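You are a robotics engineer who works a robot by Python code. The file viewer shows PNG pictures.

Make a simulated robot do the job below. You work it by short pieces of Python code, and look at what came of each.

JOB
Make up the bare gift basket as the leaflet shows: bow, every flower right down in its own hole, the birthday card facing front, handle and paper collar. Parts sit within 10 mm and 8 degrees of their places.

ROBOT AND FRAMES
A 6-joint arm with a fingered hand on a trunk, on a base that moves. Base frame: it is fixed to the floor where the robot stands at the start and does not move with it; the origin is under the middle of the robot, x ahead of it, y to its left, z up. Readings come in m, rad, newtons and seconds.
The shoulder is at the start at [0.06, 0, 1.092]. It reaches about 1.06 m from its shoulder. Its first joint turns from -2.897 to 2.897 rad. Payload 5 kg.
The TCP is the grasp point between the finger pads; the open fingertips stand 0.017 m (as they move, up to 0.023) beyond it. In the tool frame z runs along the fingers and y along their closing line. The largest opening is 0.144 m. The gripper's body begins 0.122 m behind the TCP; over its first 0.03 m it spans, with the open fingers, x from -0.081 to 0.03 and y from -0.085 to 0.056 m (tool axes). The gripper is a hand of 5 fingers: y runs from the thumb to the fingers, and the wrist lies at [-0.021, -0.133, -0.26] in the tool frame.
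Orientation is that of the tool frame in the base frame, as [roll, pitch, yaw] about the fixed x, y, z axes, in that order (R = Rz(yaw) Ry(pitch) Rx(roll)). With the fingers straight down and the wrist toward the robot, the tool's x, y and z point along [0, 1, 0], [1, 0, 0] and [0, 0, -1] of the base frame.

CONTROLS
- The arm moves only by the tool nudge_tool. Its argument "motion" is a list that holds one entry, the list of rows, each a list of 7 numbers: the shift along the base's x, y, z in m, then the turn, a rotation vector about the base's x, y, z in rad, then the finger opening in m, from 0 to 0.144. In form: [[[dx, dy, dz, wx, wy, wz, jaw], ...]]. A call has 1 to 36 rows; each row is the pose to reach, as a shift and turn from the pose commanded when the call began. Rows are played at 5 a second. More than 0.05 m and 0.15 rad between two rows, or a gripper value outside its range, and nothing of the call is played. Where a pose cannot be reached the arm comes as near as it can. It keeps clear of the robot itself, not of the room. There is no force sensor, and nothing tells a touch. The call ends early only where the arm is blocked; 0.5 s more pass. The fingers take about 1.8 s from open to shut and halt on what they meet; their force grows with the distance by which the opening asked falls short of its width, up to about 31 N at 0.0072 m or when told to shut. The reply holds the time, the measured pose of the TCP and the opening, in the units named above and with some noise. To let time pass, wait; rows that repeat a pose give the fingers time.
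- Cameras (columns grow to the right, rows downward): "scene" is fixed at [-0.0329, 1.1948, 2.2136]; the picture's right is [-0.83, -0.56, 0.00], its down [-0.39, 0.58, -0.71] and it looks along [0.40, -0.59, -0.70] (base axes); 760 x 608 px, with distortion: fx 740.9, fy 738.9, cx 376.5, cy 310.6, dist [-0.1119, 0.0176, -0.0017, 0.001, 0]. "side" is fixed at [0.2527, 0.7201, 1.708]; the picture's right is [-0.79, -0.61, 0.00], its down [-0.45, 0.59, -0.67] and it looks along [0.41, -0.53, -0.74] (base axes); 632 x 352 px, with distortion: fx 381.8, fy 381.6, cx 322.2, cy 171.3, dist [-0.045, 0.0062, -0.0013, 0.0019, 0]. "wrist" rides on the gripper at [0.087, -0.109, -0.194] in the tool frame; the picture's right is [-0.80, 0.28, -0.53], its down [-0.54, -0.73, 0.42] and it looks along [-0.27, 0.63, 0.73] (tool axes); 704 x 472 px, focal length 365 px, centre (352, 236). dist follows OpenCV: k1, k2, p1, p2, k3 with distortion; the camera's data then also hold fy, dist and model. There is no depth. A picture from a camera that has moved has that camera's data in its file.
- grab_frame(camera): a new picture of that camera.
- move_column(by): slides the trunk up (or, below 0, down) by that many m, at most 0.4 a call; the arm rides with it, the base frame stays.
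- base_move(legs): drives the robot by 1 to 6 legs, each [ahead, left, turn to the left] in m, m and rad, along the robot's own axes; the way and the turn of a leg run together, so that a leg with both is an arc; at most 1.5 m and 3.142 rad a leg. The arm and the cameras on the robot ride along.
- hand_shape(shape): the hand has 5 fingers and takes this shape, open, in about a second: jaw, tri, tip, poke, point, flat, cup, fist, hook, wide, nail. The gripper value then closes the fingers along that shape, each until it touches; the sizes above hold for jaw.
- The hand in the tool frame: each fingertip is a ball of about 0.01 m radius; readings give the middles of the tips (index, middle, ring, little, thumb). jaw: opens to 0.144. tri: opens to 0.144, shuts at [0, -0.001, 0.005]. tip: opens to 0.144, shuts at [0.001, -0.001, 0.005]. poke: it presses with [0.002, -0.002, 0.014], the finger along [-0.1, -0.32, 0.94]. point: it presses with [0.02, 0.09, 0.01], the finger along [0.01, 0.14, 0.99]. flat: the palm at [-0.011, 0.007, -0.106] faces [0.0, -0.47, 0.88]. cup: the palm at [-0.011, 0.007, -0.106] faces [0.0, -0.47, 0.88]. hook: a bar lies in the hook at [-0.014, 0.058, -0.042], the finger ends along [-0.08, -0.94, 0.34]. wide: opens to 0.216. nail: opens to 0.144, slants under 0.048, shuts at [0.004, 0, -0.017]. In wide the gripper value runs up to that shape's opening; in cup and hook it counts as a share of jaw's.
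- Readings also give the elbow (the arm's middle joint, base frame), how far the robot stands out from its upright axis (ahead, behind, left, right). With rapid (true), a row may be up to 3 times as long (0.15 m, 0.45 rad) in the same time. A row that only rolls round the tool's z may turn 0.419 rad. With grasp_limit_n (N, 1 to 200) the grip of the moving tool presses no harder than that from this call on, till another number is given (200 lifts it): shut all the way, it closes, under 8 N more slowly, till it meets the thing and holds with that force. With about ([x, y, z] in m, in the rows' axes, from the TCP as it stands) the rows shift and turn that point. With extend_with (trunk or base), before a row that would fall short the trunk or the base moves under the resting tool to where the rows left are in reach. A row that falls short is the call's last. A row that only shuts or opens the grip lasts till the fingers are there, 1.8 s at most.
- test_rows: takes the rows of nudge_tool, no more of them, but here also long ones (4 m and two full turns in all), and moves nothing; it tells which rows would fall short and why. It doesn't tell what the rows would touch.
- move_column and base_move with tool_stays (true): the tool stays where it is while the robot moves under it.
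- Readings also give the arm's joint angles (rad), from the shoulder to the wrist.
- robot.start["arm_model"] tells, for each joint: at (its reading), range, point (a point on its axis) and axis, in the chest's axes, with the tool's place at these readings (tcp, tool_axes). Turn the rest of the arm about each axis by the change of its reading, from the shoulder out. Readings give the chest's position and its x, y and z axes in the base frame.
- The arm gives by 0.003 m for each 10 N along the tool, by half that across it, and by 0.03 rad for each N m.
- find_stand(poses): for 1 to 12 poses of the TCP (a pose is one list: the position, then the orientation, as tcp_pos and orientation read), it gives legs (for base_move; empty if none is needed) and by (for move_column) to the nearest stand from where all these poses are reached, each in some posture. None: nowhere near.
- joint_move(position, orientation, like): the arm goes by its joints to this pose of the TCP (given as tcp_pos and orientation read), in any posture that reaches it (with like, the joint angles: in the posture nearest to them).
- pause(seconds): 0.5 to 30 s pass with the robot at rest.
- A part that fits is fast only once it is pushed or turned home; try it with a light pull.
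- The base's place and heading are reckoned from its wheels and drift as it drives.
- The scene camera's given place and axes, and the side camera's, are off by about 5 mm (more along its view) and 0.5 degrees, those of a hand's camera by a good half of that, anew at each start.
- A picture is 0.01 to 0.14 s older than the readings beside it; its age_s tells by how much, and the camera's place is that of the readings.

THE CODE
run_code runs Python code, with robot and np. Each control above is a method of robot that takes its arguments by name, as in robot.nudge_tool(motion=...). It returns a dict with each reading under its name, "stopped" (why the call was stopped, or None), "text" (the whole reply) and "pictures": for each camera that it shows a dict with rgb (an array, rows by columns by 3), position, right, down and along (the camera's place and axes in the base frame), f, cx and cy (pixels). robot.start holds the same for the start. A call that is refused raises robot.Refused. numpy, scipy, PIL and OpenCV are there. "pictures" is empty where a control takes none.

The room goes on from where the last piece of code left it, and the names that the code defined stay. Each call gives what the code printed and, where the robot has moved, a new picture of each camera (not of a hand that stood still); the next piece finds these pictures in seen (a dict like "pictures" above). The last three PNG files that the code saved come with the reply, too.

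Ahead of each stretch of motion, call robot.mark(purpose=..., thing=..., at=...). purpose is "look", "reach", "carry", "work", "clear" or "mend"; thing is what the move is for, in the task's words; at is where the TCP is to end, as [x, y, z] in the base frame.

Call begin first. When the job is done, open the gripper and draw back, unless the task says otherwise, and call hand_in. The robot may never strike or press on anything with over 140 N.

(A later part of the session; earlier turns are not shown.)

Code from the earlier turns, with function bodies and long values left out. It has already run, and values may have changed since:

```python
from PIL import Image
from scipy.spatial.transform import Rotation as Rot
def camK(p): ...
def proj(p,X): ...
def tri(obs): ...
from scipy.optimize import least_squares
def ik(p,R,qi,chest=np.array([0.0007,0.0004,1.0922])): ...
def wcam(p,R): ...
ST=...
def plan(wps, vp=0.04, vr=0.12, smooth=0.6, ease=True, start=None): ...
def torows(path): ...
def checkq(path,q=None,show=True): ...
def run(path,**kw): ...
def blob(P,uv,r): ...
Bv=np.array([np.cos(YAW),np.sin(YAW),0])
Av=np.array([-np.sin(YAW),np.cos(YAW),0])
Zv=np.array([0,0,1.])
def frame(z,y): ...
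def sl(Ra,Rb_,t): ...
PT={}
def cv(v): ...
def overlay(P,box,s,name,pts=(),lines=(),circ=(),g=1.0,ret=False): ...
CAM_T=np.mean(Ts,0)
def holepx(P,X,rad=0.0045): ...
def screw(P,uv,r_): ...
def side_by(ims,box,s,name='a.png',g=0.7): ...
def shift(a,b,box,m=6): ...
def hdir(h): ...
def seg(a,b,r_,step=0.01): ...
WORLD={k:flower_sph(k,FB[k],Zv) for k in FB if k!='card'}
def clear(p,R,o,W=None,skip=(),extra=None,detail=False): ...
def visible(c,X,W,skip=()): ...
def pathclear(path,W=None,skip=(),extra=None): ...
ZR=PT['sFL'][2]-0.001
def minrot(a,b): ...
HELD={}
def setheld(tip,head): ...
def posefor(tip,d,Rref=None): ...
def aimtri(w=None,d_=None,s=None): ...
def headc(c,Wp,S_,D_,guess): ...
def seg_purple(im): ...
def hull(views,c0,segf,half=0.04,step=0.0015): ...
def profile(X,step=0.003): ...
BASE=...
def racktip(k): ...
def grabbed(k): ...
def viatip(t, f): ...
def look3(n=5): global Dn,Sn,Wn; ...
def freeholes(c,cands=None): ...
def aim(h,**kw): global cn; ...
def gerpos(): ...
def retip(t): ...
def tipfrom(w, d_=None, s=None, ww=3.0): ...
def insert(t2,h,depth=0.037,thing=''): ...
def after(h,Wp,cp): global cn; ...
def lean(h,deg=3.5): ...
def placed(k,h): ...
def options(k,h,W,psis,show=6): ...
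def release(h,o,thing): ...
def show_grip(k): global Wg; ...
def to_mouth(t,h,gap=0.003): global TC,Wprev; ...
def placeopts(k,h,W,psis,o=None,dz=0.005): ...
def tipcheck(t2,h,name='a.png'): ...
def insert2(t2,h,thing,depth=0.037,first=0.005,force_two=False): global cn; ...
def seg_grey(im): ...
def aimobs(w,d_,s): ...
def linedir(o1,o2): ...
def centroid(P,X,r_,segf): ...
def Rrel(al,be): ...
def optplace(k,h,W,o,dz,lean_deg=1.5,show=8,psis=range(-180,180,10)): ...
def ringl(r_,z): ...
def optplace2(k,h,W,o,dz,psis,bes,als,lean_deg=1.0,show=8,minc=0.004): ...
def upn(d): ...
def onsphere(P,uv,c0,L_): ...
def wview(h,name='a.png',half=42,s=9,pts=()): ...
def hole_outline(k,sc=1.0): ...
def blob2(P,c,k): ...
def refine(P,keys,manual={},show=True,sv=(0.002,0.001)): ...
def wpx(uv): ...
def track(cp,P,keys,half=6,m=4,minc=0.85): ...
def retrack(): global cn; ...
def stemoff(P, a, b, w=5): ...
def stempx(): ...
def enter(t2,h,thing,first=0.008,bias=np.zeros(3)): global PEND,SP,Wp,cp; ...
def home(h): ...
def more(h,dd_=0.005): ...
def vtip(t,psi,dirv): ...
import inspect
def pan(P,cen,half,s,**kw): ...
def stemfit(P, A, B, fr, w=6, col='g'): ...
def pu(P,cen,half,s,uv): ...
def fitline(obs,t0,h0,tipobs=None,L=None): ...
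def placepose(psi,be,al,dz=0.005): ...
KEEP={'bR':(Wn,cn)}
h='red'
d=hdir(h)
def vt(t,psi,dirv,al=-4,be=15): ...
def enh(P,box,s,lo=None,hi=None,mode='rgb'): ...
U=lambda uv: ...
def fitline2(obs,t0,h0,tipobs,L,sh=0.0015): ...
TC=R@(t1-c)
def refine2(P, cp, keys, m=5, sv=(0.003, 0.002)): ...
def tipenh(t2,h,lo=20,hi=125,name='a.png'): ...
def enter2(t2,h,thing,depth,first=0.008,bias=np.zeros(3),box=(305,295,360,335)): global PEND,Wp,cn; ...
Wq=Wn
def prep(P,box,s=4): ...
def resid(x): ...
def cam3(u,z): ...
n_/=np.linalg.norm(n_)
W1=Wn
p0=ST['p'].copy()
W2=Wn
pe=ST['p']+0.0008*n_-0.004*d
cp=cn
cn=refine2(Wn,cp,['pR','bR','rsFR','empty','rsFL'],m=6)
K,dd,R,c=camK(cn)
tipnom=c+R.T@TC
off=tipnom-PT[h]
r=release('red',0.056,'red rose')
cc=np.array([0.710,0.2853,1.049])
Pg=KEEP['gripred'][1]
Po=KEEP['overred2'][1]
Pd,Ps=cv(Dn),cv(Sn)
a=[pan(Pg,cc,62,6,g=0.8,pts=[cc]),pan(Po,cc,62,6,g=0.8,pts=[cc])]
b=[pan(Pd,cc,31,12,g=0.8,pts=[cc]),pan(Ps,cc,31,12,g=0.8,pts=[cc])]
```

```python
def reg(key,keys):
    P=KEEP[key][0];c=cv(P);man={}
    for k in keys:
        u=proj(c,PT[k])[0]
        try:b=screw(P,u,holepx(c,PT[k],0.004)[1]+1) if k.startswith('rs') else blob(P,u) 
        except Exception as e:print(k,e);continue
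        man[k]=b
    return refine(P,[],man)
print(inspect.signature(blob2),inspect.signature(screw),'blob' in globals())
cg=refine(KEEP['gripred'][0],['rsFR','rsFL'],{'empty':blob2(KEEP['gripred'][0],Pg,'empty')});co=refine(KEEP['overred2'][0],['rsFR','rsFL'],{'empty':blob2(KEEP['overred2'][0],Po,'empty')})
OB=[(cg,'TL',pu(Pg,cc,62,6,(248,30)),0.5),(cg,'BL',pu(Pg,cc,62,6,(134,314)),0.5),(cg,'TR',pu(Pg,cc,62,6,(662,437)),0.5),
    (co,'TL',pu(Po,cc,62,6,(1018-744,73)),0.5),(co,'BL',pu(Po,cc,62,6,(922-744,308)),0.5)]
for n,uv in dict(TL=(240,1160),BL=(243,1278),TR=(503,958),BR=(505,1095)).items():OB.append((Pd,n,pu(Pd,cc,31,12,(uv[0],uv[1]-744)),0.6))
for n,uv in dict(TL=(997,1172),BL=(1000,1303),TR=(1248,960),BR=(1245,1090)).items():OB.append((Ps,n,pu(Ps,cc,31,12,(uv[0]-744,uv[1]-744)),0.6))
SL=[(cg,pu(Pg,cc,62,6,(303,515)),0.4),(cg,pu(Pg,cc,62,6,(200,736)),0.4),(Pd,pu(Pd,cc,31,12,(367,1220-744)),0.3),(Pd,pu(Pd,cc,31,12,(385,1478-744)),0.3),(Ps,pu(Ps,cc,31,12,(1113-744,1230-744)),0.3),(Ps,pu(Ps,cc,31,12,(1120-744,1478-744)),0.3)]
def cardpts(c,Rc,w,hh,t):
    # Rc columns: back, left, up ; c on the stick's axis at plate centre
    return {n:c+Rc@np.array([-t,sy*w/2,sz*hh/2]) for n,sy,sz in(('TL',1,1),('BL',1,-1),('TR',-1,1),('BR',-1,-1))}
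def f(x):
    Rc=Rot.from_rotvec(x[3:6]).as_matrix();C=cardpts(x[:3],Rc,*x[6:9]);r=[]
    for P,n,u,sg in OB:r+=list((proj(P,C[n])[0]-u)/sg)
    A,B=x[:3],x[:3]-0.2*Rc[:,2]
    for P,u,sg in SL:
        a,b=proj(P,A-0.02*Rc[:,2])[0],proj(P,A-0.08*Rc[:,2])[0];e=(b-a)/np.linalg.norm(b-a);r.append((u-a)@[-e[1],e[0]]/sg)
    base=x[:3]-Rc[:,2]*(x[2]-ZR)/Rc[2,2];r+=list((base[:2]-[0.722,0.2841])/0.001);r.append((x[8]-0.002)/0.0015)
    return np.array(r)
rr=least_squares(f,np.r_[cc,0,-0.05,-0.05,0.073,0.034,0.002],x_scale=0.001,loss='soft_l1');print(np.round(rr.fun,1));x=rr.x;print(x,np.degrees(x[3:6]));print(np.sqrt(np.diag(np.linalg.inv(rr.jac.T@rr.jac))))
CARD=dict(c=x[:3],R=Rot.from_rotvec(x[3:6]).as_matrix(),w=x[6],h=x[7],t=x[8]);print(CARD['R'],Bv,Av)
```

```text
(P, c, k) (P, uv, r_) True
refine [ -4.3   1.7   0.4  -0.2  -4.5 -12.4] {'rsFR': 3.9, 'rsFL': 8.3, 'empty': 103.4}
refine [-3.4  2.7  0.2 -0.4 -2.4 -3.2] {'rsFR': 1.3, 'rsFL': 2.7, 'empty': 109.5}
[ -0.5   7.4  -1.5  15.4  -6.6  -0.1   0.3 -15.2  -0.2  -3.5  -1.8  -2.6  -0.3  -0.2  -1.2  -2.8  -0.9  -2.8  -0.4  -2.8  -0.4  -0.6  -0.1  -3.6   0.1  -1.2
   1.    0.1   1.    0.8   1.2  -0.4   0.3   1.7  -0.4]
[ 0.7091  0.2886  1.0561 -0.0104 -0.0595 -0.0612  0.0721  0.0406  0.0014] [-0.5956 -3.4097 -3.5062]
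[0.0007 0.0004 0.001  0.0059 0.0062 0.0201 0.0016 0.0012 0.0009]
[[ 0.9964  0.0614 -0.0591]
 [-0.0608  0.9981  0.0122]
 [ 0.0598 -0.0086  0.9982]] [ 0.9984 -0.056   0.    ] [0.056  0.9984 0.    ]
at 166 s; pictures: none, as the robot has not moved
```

```python
def dark(P,u,r_=4):
    im=P['rgb'].astype(float).sum(2);u=np.array(u,float)
    for it in range(3):
        x0,y0=np.round(u).astype(int);w=im[y0-r_:y0+r_+1,x0-r_:x0+r_+1];m=np.clip((np.median(w)+w.min())/2+0.2*(np.median(w)-w.min())-w,0,None);yy,xx=np.mgrid[-r_:r_+1,-r_:r_+1];u=np.array([x0+(m*xx).sum()/m.sum(),y0+(m*yy).sum()/m.sum()])
    return u
print(BASE,PT['empty'],PT['gerB'])
for k,v in BASE.items():PT['rk_'+k]=np.array([*v,ZR])
def regrack(key,skip=()):
    P=KEEP[key][0];c=cv(P);man={}
    for k in ['empty']+['rk_'+k for k in BASE if k not in skip]:
        u=proj(c,PT[k])[0];b=dark(P,u,5)
        if np.linalg.norm(b-u)<4 and P['rgb'][int(round(b[1])),int(round(b[0]))].sum()<150:man[k]=b
    return refine(P,['rsFR','rsFL'],man)
cg=regrack('gripred',('red','card'));co=regrack('overred2',('red','card'))
OB=[(cg if i<3 else co if i<5 else o[0],*o[1:]) for i,o in enumerate(OB)];SL=[(cg if i<2 else o[0],*o[1:]) for i,o in enumerate(SL)]
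rr=least_squares(f,np.r_[cc,0,-0.05,-0.05,0.073,0.034,0.002],x_scale=0.001,loss='soft_l1');print(np.round(rr.fun,1));x=rr.x;print(x,np.degrees(x[3:6]));print(np.sqrt(np.diag(np.linalg.inv(rr.jac.T@rr.jac))))
CARD=dict(c=x[:3],R=Rot.from_rotvec(x[3:6]).as_matrix(),w=x[6],h=x[7],t=x[8]);print(CARD['R'],Bv,Av)
```

```text
{'p2': [0.717, 0.1998], 'red': [0.627, 0.2055], 'g2': [0.6319, 0.2895], 'p1': [0.7362, 0.5398], 'g1': [0.731, 0.4542], 'b1': [0.646, 0.5443], 'b2': [0.6367, 0.3748]} [0.6415 0.4597 0.8335] [0.7274 0.3697 0.8298]
refine [-0.2  0.  -0.   0.7  0.8 -0.7] {'rsFR': 1.3, 'rsFL': 0.4, 'empty': 0.6, 'rk_g2': 0.5, 'rk_p1': 0.2, 'rk_g1': 0.2, 'rk_b1': 0.1, 'rk_b2': 0.1}
refine [-0.6  0.4 -3.4 -0.3 -0.1 -0.4] {'rsFR': 1.5, 'rsFL': 0.3, 'empty': 0.5, 'rk_p2': 0.1, 'rk_g2': 0.2, 'rk_p1': 0.2, 'rk_g1': 0.1, 'rk_b1': 0.2, 'rk_b2': 0.1}
[ 0.   0.5  0.   0.9 -0.7 -0.1 -1.  -1.   0.4 -0.4 -1.1 -0.4  0.3  0.3 -0.8 -0.6 -0.4 -2.4 -0.3 -0.3 -0.2  0.1 -0.1 -1.2  0.3 -0.7  2.4 -1.   1.   1.2  0.3
 -0.6  0.3  0.9  0.4]
[ 0.713   0.2852  1.049   0.0003 -0.0429 -0.0517  0.0731  0.0364  0.0026] [ 0.0159 -2.4606 -2.9618]
[0.0007 0.0003 0.0003 0.0044 0.006  0.0101 0.0006 0.0005 0.0007]
[[ 0.9977  0.0516 -0.0429]
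 [-0.0517  0.9987  0.0008]
 [ 0.0429  0.0014  0.9991]] [ 0.9984 -0.056   0.    ] [0.056  0.9984 0.    ]
at 166 s; pictures: none, as the robot has not moved
```

```python
Rc=CARD['R'];Rg=frame(-Rc[:,2],Rc[:,0])@Rrel(-4,0);pg=CARD['c']+0.0005*Rc[:,0]-0.005*Rg[:,2]+0.002*Rg[:,0]
print(Rg,pg)
d=hdir('red');p0=ST['p'].copy();R0=ST['R'];dr=-R0[:,2]*0.3+d*0.7;dr/=np.linalg.norm(dr)
wps=[(p0+0.02*dr,R0,0.057,0.012),(p0+0.055*dr,R0,0.057,0.025),(np.array([0.555,0.05,1.07]),sl(R0,Rg,0.25),0.05),(np.array([0.63,0.19,1.12]),sl(R0,Rg,0.7),0.04),(pg+0.06*Rc[:,2]+[-0.004,-0.012,0],Rg,0.034),(pg+0.035*Rc[:,2],Rg,0.034,0.02)]
path=plan(wps);Q=checkq(path);o=pathclear(path);print([(a[0],a[1][:5],a[2]) for a in o])
print(robot.test_rows(motion=[torows(path)])['text'][:100])
# check the placing pose
dc=hdir('card');Rt=minrot(Rc[:,2],dc);print(dc,Rt@Rc[:,0],Bv,np.degrees(np.arccos(dc[2])))
Rp=Rt@Rg;pp=PT['card']-0.046*dc+Rt@(pg-(CARD['c']-Rc[:,2]*(CARD['c'][2]-0.8037)))
print(pp,ik(pp,Rp,Q[-1],ST['chest']),clear(pp,Rp,0.03,skip=('card',)),visible(pp+0.06*dc+Rp@CAM_T,PT['card'],WORLD,skip=('card',)),proj(wcam(pp+0.06*dc,Rp),PT['card']))
```

```text
[[ 0.0516  0.9923  0.1124]
 [ 0.9987 -0.0515 -0.0044]
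 [ 0.0014  0.1125 -0.9937]] [0.713  0.2872 1.054 ]
n 21 maxerr 0.0000 maxstep 0.27 min|q5| 0.87 end [-0.51  0.33  0.    1.22 -0.77  1.13  0.39]
min clearance (0.001, 'middle', 'in_gL') row 0 of 21
[(0.001, 'middl', 'in_gL'), (0.002, 'middl', 'in_gL'), (0.007, 'middl', 'in_gL'), (0.018, 'middl', 'in_gL'), (0.027, 'middl', 'in_gL'), (0.039, 'middl', 'in_gL'), (0.054, 'middl', 'in_gL'), (0.067, 'middl', 'in_gL'), (0.073, 'thumb', 'in_gL'), (0.078, 'thumb', 'in_gL'), (0.088, 'thumb', 'in_gL'), (0.102, 'middl', 'in_pL'), (0.09, 'index', 'card'), (0.074, 'index', 'card'), (0.058, 'index', 'card'), (0.044, 'index', 'card'), (0.037, 'index', 'card'), (0.036, 'index', 'card'), (0.032, 'thumb', 'card'), (0.02, 'thumb', 'card'), (0.015, 'thumb', 'card')]
every row is in reach
fingertips at the last pose, as now bent (base frame): [[0.75, 0.298, 1.089], 
[0.072  0.6533 0.7536] [ 0.9966 -0.078  -0.0276] [ 0.9984 -0.056   0.    ] 41.09258488044613
[0.7177 0.1855 1.0285] (array([-0.5807,  0.5389,  0.    ,  1.1534, -1.4039,  1.5414,  0.123 ]), np.float64(1.9935385797448887e-13)) (0.066, 'thumb', 'in_pL') (0.003, 'rim') [[223.029  391.2556]]
at 166 s; pictures: scene, wrist, side
```

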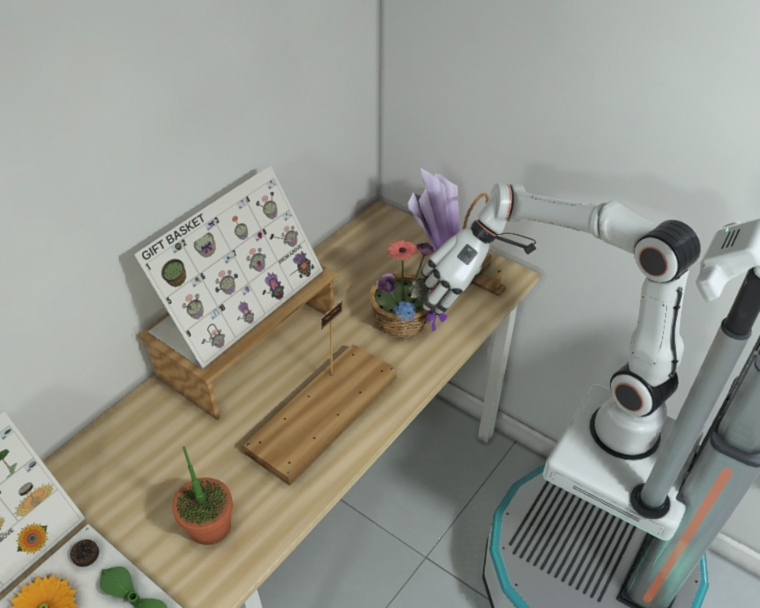

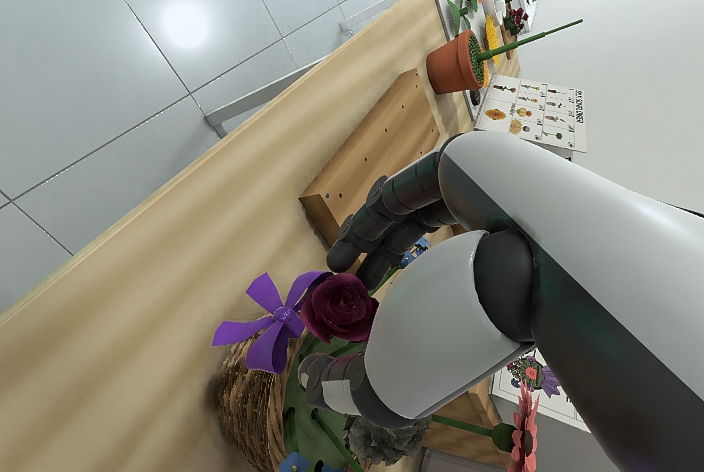

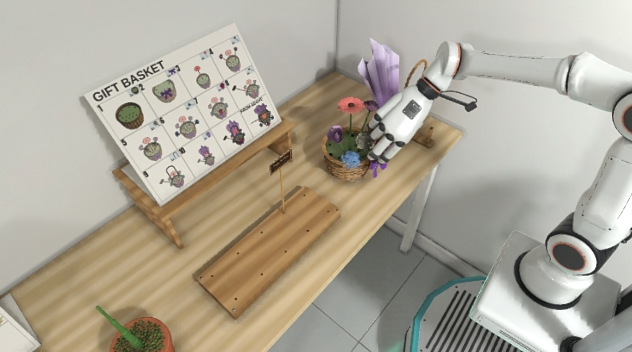

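```python
Rg=frame(-Rc[:,2],Rc[:,0])@Rrel(-4,12);pg=CARD['c']+0.0005*Rc[:,0]-0.005*Rg[:,2]+0.002*Rg[:,0]
Rp=Rt@Rg;pp=PT['card']-0.046*dc+Rt@(pg-(CARD['c']-Rc[:,2]*(CARD['c'][2]-0.8037)))
print(pp,ik(pp,Rp,Q[-1],ST['chest']),clear(pp,Rp,0.03,skip=('card',)),visible(pp+0.06*dc+Rp@CAM_T,PT['card'],WORLD,skip=('card',)),proj(wcam(pp+0.06*dc,Rp),PT['card']))
wps=[(p0+0.02*dr,R0,0.057,0.012),(p0+0.055*dr,R0,0.057,0.025),(np.array([0.555,0.05,1.07]),sl(R0,Rg,0.25),0.05),(np.array([0.63,0.19,1.12]),sl(R0,Rg,0.7),0.04),(pg+0.06*Rc[:,2]+[-0.004,-0.012,0],Rg,0.034),(pg+0.035*Rc[:,2],Rg,0.034,0.02)]
path=plan(wps);Q=checkq(path);o=pathclear(path[2:]);assert min(a[0] for a in o)>0.004
robot.mark(purpose='reach',thing='birthday card',at=list(map(float,pg)))
r=run(path);look3(8);KEEP['overcard']=(Wn,cv(Wn))
C=cardpts(CARD['c'],Rc,CARD['w'],CARD['h'],CARD['t'])
overlay(cv(Wn),(220,230,460,472),4,'a.png',pts=[*C.values(),[0.722,0.2841,ZR]],g=0.8)
cen=PT['ger']+[-0.02,0,0.06];Pd,Ps=cv(Dn),cv(Sn)
a=[pan(P,cen,hf,s,g=0.8) for P,hf,s in((Pd,50,7),(Ps,58,6))];Image.fromarray(np.hstack([a[0][:696],a[1]])).save('b.png')
```

```text
[0.7177 0.1848 1.0295] (array([-0.5163,  0.4471,  0.    ,  1.221 , -1.1819,  1.3824,  0.1961]), np.float64(4.274608465455314e-11)) (0.067, 'thumb', 'in_pL') (0.006, 'rim') [[265.5453 410.5912]]
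n 21 maxerr 0.0000 maxstep 0.25 min|q5| 0.86 end [-0.42  0.24  0.    1.36 -0.48  0.91  0.39]
min clearance (0.007, 'middle', 'in_gL') row 0 of 19
t 171.7 stop None tcp [0.7127 0.2852 1.0905] err mm [ 1.3 -0.9  1.2] rot deg [0.03 0.15 0.03] open 0.0329 q [-0.42  0.24  0.    1.36 -0.47  0.92  0.39]
at 172 s; pictures: scene, wrist, side, a.png, b.png
```

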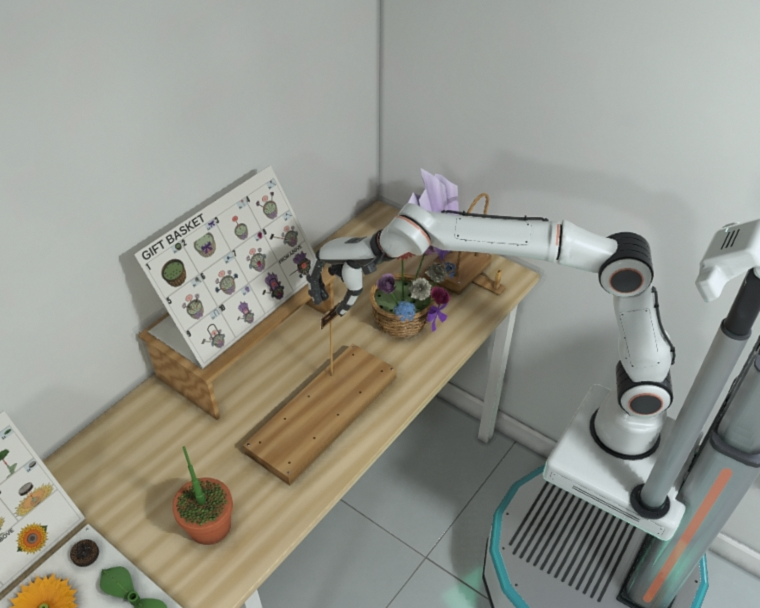

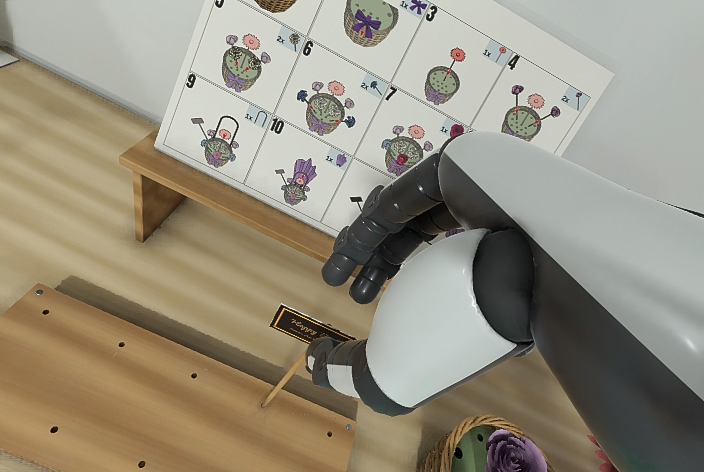

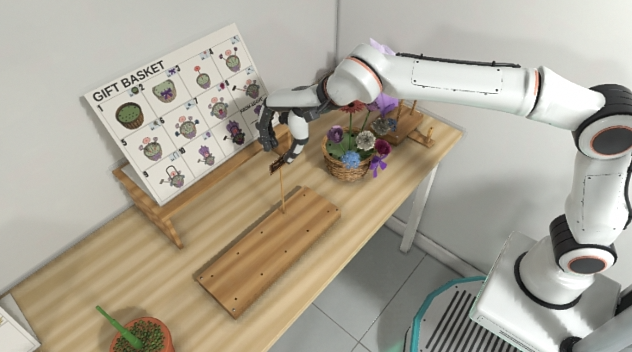

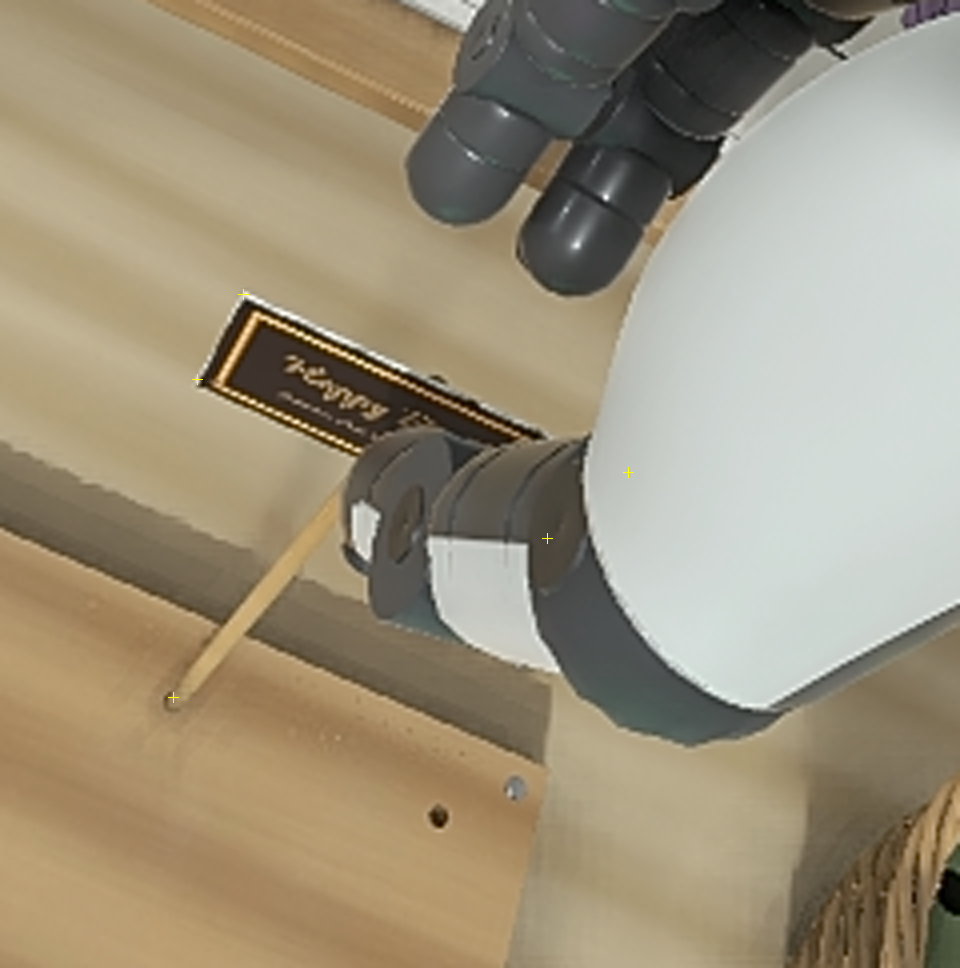

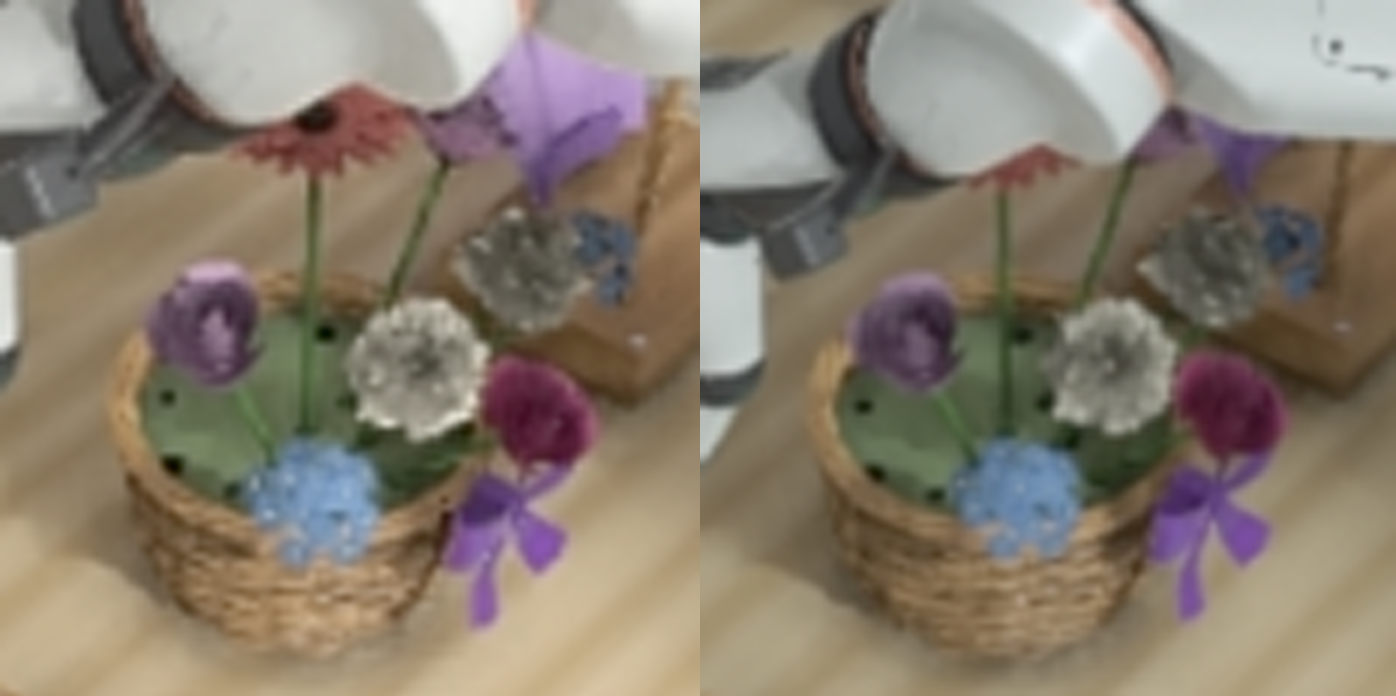

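```python
robot.mark(purpose='reach',thing='birthday card',at=list(map(float,pg)))
pg2=pg+np.array([0,0.0005,-0.001])
path=plan([(pg2,Rg,0.03,0.015)],smooth=0.4);path.append((pg2,Rg,0.0))
r=run(path,grasp_limit_n=12);print(r['fingertips']);look3(8);Wg=Wn;KEEP['gripcard']=(Wn,cv(Wn))
overlay(cv(Wn),(220,230,460,472),4,'a.png',pts=[*C.values(),[0.722,0.2841,ZR]],g=0.8)
Pd,Ps=cv(Dn),cv(Sn)
a=[pan(P,CARD['c']-[0,0,0.06],hf,s,g=0.8,pts=[*C.values()]) for P,hf,s in((Pd,50,7),(Ps,58,6))];Image.fromarray(np.hstack([a[0][:696],a[1]])).save('b.png')
```

```text
t 174.2 stop None tcp [0.7123 0.2854 1.0546] err mm [-0.6 -1.2  1.3] rot deg [-0.08  0.15  0.03] open 0.0001 q [-0.42  0.24  0.    1.45 -0.47  0.82  0.45]
[[0.0121, 0.0083, 0.0055], [-0.0115, 0.0102, 0.0048], [-0.0354, -0.01, -0.0803], [-0.0511, -0.0109, -0.0901], [-0.0003, -0.0088, 0.0046]]
at 174 s; pictures: scene, wrist, side, a.png, b.png
```

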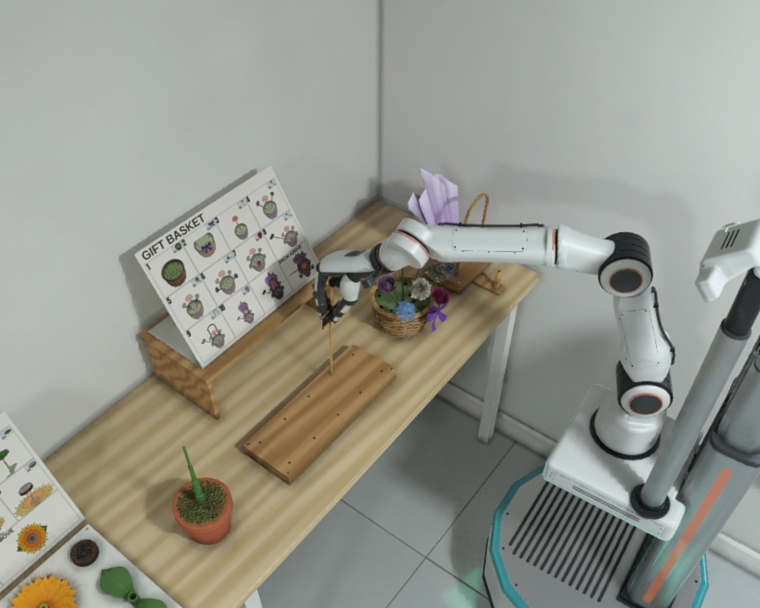

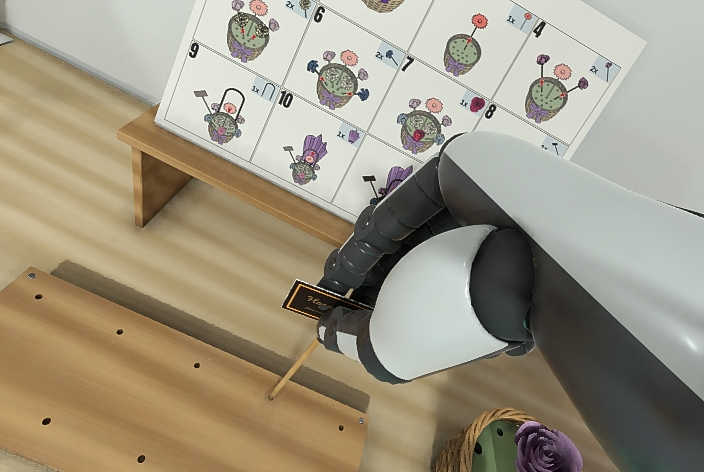

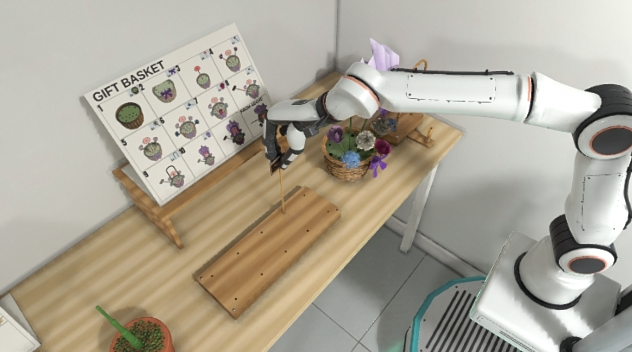

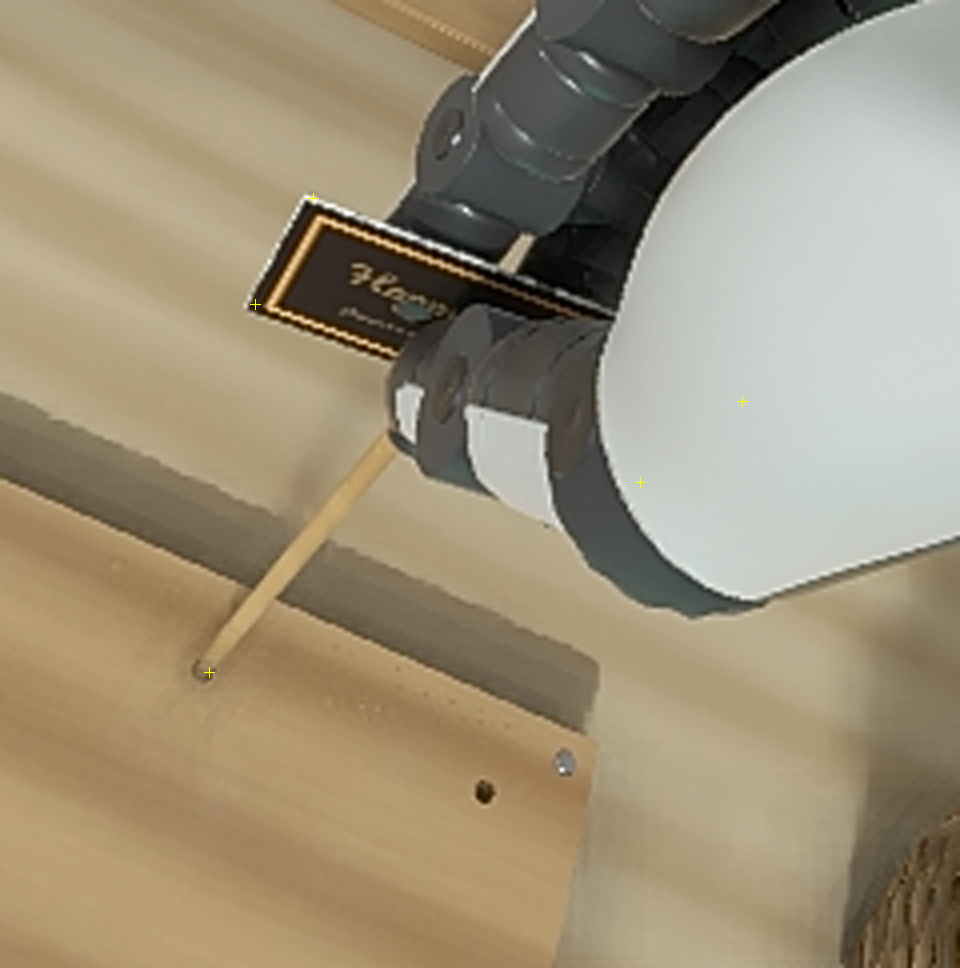

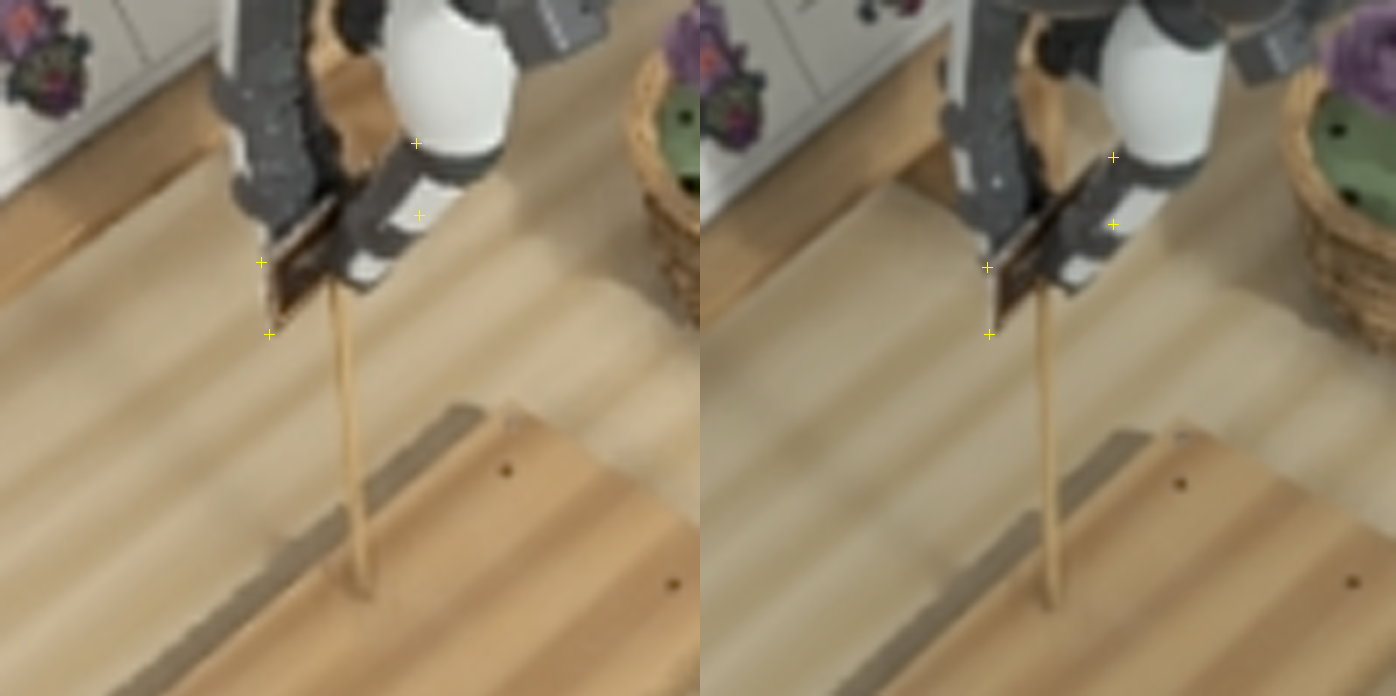

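```python
h='card';d=hdir(h);WORLD.pop('card',None)
tip0=CARD['c']-Rc[:,2]*(CARD['c'][2]-0.8037)/Rc[2,2];LC=np.linalg.norm(CARD['c']-tip0);setheld(tip0,CARD['c'])
nb=Rot.from_rotvec(np.radians(4.5)*Rc[:,2]).as_matrix()@Rc[:,0];HELD['back']=ST['R'].T@nb
ex=np.array(seg(HELD['head'],HELD['tip'],0.003))
def cardpose(tip,dirv,back=Bv):
    dirv=np.array(dirv,float)/np.linalg.norm(dirv);b=back-dirv*(back@dirv);b/=np.linalg.norm(b);Fw=np.c_[b,np.cross(dirv,b),dirv]
    a=HELD['ax'];bb=HELD['back']-a*(HELD['back']@a);bb/=np.linalg.norm(bb);Ft=np.c_[bb,np.cross(a,bb),a];R=Fw@Ft.T;return np.array(tip)-R@HELD['tip'],R
p0=ST['p'].copy();R0=ST['R'];ax=Rc[:,2]
wps=[(p0+0.012*ax,R0,None,0.006),(p0+0.045*ax,R0,None,0.02),(*cardpose([0.718,0.215,0.89],[0,0.22,1]),None,0.03),(*cardpose([0.712,0.13,0.945],[0.04,0.58,1]),None,0.03),(*cardpose(PT[h]+0.065*d+[0,0,0.004],d),None,0.02),(*cardpose(PT[h]+0.022*d,d),None,0.015)]
path=plan(wps,vr=0.08);Q=checkq(path);o=pathclear(path,extra=ex);print([(a[0],a[1][:5],a[2]) for a in o])
tips=np.array([p+R@HELD['tip'] for p,R,o_ in path]);print(np.round(tips,3))
print(robot.test_rows(motion=[torows(path)])['text'][:100])
```

```text
in hand: tip [-0.0532 -0.0175  0.2435] head [-0.0023 -0.0004  0.0039] len 0.2455
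n 18 maxerr 0.0000 maxstep 0.13 min|q5| 0.81 end [-0.59  0.56  0.    0.95 -1.3   1.61  0.12]
min clearance (0.006, 'held', 'rim') row 17 of 18
[(0.129, 'littl', 'in_pL'), (0.13, 'held', 'leaf'), (0.13, 'held', 'leaf'), (0.13, 'held', 'leaf'), (0.129, 'held', 'leaf'), (0.128, 'held', 'leaf'), (0.127, 'held', 'leaf'), (0.113, 'held', 'rim'), (0.093, 'held', 'rim'), (0.076, 'held', 'rim'), (0.057, 'held', 'in_pL'), (0.041, 'held', 'in_pL'), (0.034, 'held', 'in_pL'), (0.03, 'held', 'in_pL'), (0.02, 'held', 'rim'), (0.01, 'held', 'rim'), (0.007, 'held', 'rim'), (0.006, 'held', 'rim')]
[[0.723 0.285 0.806]
 [0.723 0.285 0.811]
 [0.723 0.285 0.822]
 [0.722 0.283 0.838]
 [0.721 0.272 0.854]
 [0.72  0.251 0.867]
 [0.719 0.227 0.881]
 [0.717 0.205 0.895]
 [0.716 0.183 0.907]
 [0.714 0.162 0.921]
 [0.713 0.142 0.934]
 [0.711 0.124 0.939]
 [0.709 0.108 0.935]
 [0.708 0.095 0.928]
 [0.707 0.085 0.918]
 [0.706 0.076 0.907]
 [0.705 0.068 0.897]
 [0.704 0.065 0.892]]
every row is in reach
fingertips at the last pose, as now bent (base frame): [[0.732, 0.235, 1.07],
at 174 s; pictures: scene, wrist, side
```

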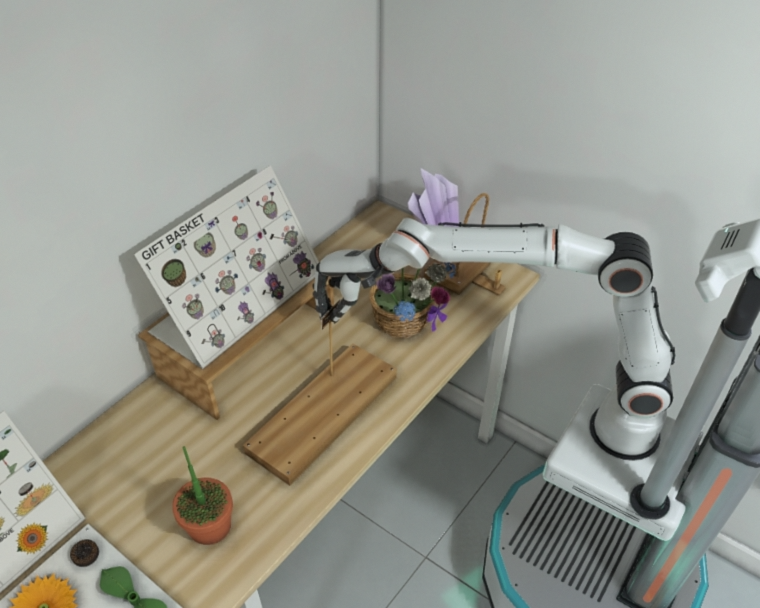

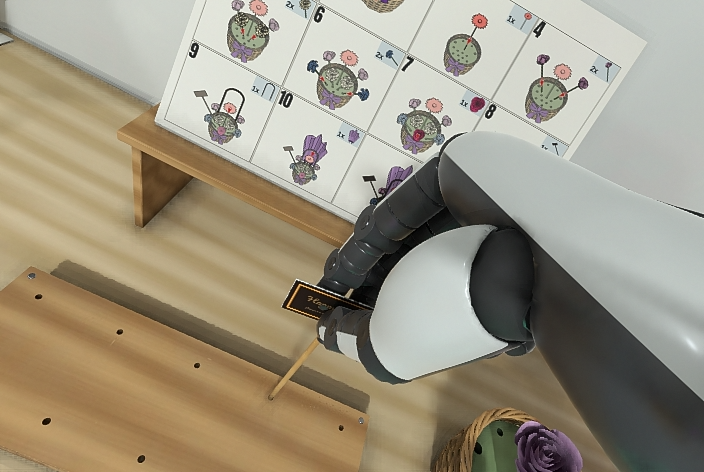

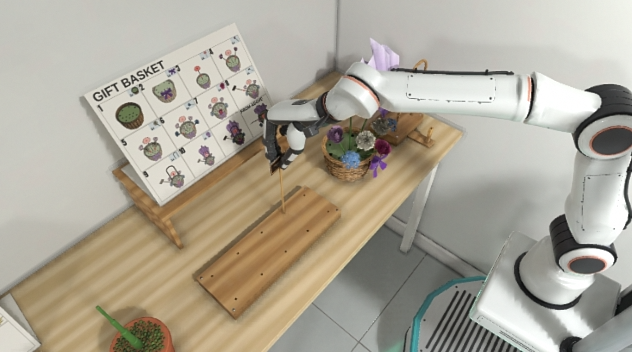

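```python
wps=[(p0+0.012*ax,R0,None,0.006),(p0+0.052*ax,R0,None,0.02),(*cardpose([0.718,0.215,0.895],[0,0.22,1]),None,0.03),(*cardpose([0.712,0.13,0.945],[0.04,0.58,1]),None,0.03),(*cardpose(PT[h]+0.038*d+[0,-0.004,0.005],d),None,0.018)]
path=plan(wps,vr=0.08);o=pathclear(path,extra=ex)
robot.mark(purpose='carry',thing='birthday card',at=list(map(float,path[-1][0])))
r=run(path);print(r['fingertips']);look3(8);cn=cv(Wn);print('plate shift',shift(Wg,Wn,(290,288,320,310)))
t=ST['p']+ST['R']@HELD['tip'];hd=ST['p']+ST['R']@HELD['head'];Pd,Ps=cv(Dn),cv(Sn);mid=PT[h]+0.06*d
a=[pan(P,mid,hf,s,g=0.7) for P,hf,s in((cn,56,5),(Pd,28,10),(Ps,28,10))]
b=[pan(P,mid,hf,s,g=0.7,pts=[t,PT[h],PT['hL'],PT['cL'],PT['cR'],PT['hR']],lines=[np.array([t,hd])]) for P,hf,s in((cn,56,5),(Pd,28,10),(Ps,28,10))]
Image.fromarray(np.vstack([np.hstack(a),np.hstack(b)])).save('a.png')
```

```text
min clearance (0.014, 'held', 'rim') row 15 of 16
t 177.8 stop None tcp [0.7224 0.2348 1.0963] err mm [-1.4 -0.8 -0.6] rot deg [-0.03  0.17 -0.04] open 0.0001 q [-0.6   0.58  0.    0.87 -1.32  1.67  0.06]
[[0.0134, 0.0084, 0.0049], [-0.0128, 0.009, 0.0055], [-0.0349, -0.0075, -0.0924], [-0.0517, -0.0079, -0.0999], [-0.0003, -0.0088, 0.0046]]
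plate shift (array([ 0.25 , -0.875]), 0.93)
at 178 s; pictures: scene, wrist, side, a.png
```

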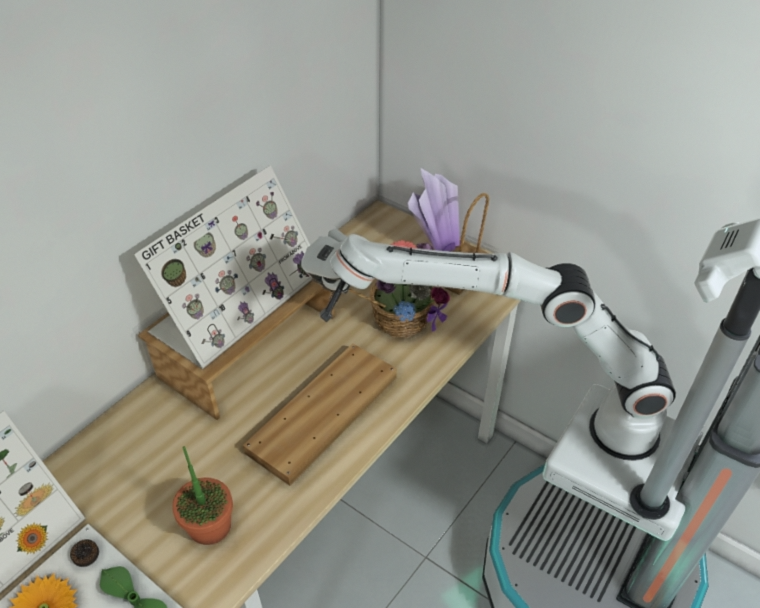

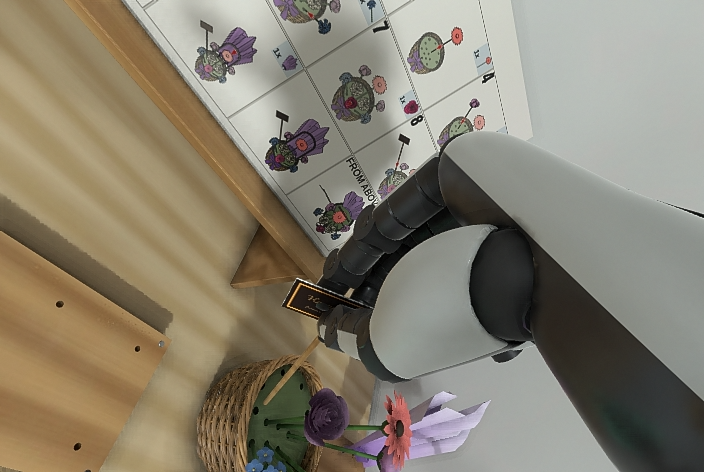

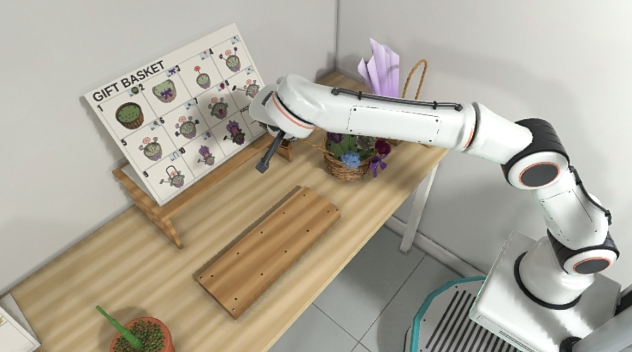

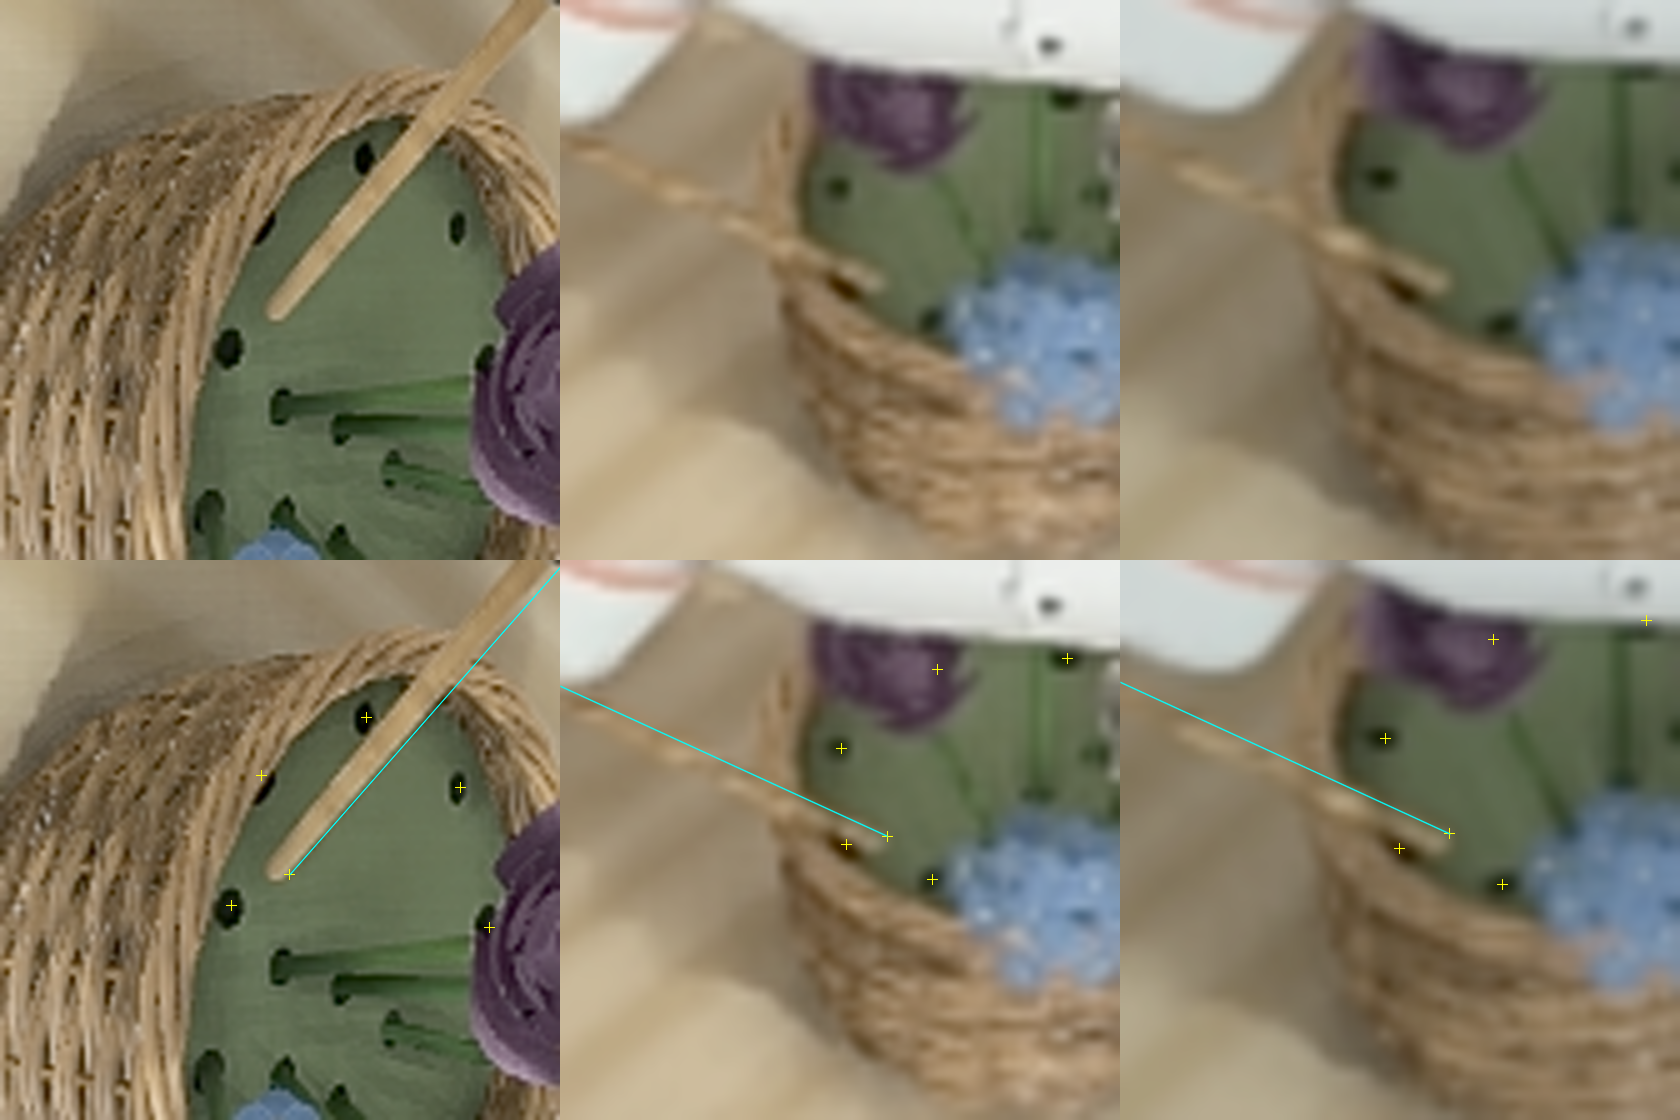

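```python
c0=cn
man={k:dark(Wn,proj(c0,PT[k])[0],4) for k in['card','cL','cR','rk_p2','rk_red']}
cn=refine(Wn,['rsBR'],man)
overlay(cn,(275,268,375,348),10,'a.png',g=0.7)
tipW=pu(c0,mid,56,5,(277,311));tipD=pu(Pd,mid,28,10,(880-560,283));tipS=pu(Ps,mid,28,10,(1446-1120,286))
print(tri([(cn,tipW),(Pd,tipD),(Ps,tipS)]),t)
```

```text
refine [-0.5 -1.   0.3  0.2 -0.3 -0.8] {'rsBR': 0.4, 'card': 0.5, 'cL': 0.1, 'cR': 0.1, 'rk_p2': 0.4, 'rk_red': 0.4}
(array([0.7055, 0.0739, 0.9082]), [array([-0.3,  0.1]), array([0.2, 0.1]), array([-0.2, -0.3])]) [0.7055 0.0713 0.9095]
at 178 s; pictures: a.png
```

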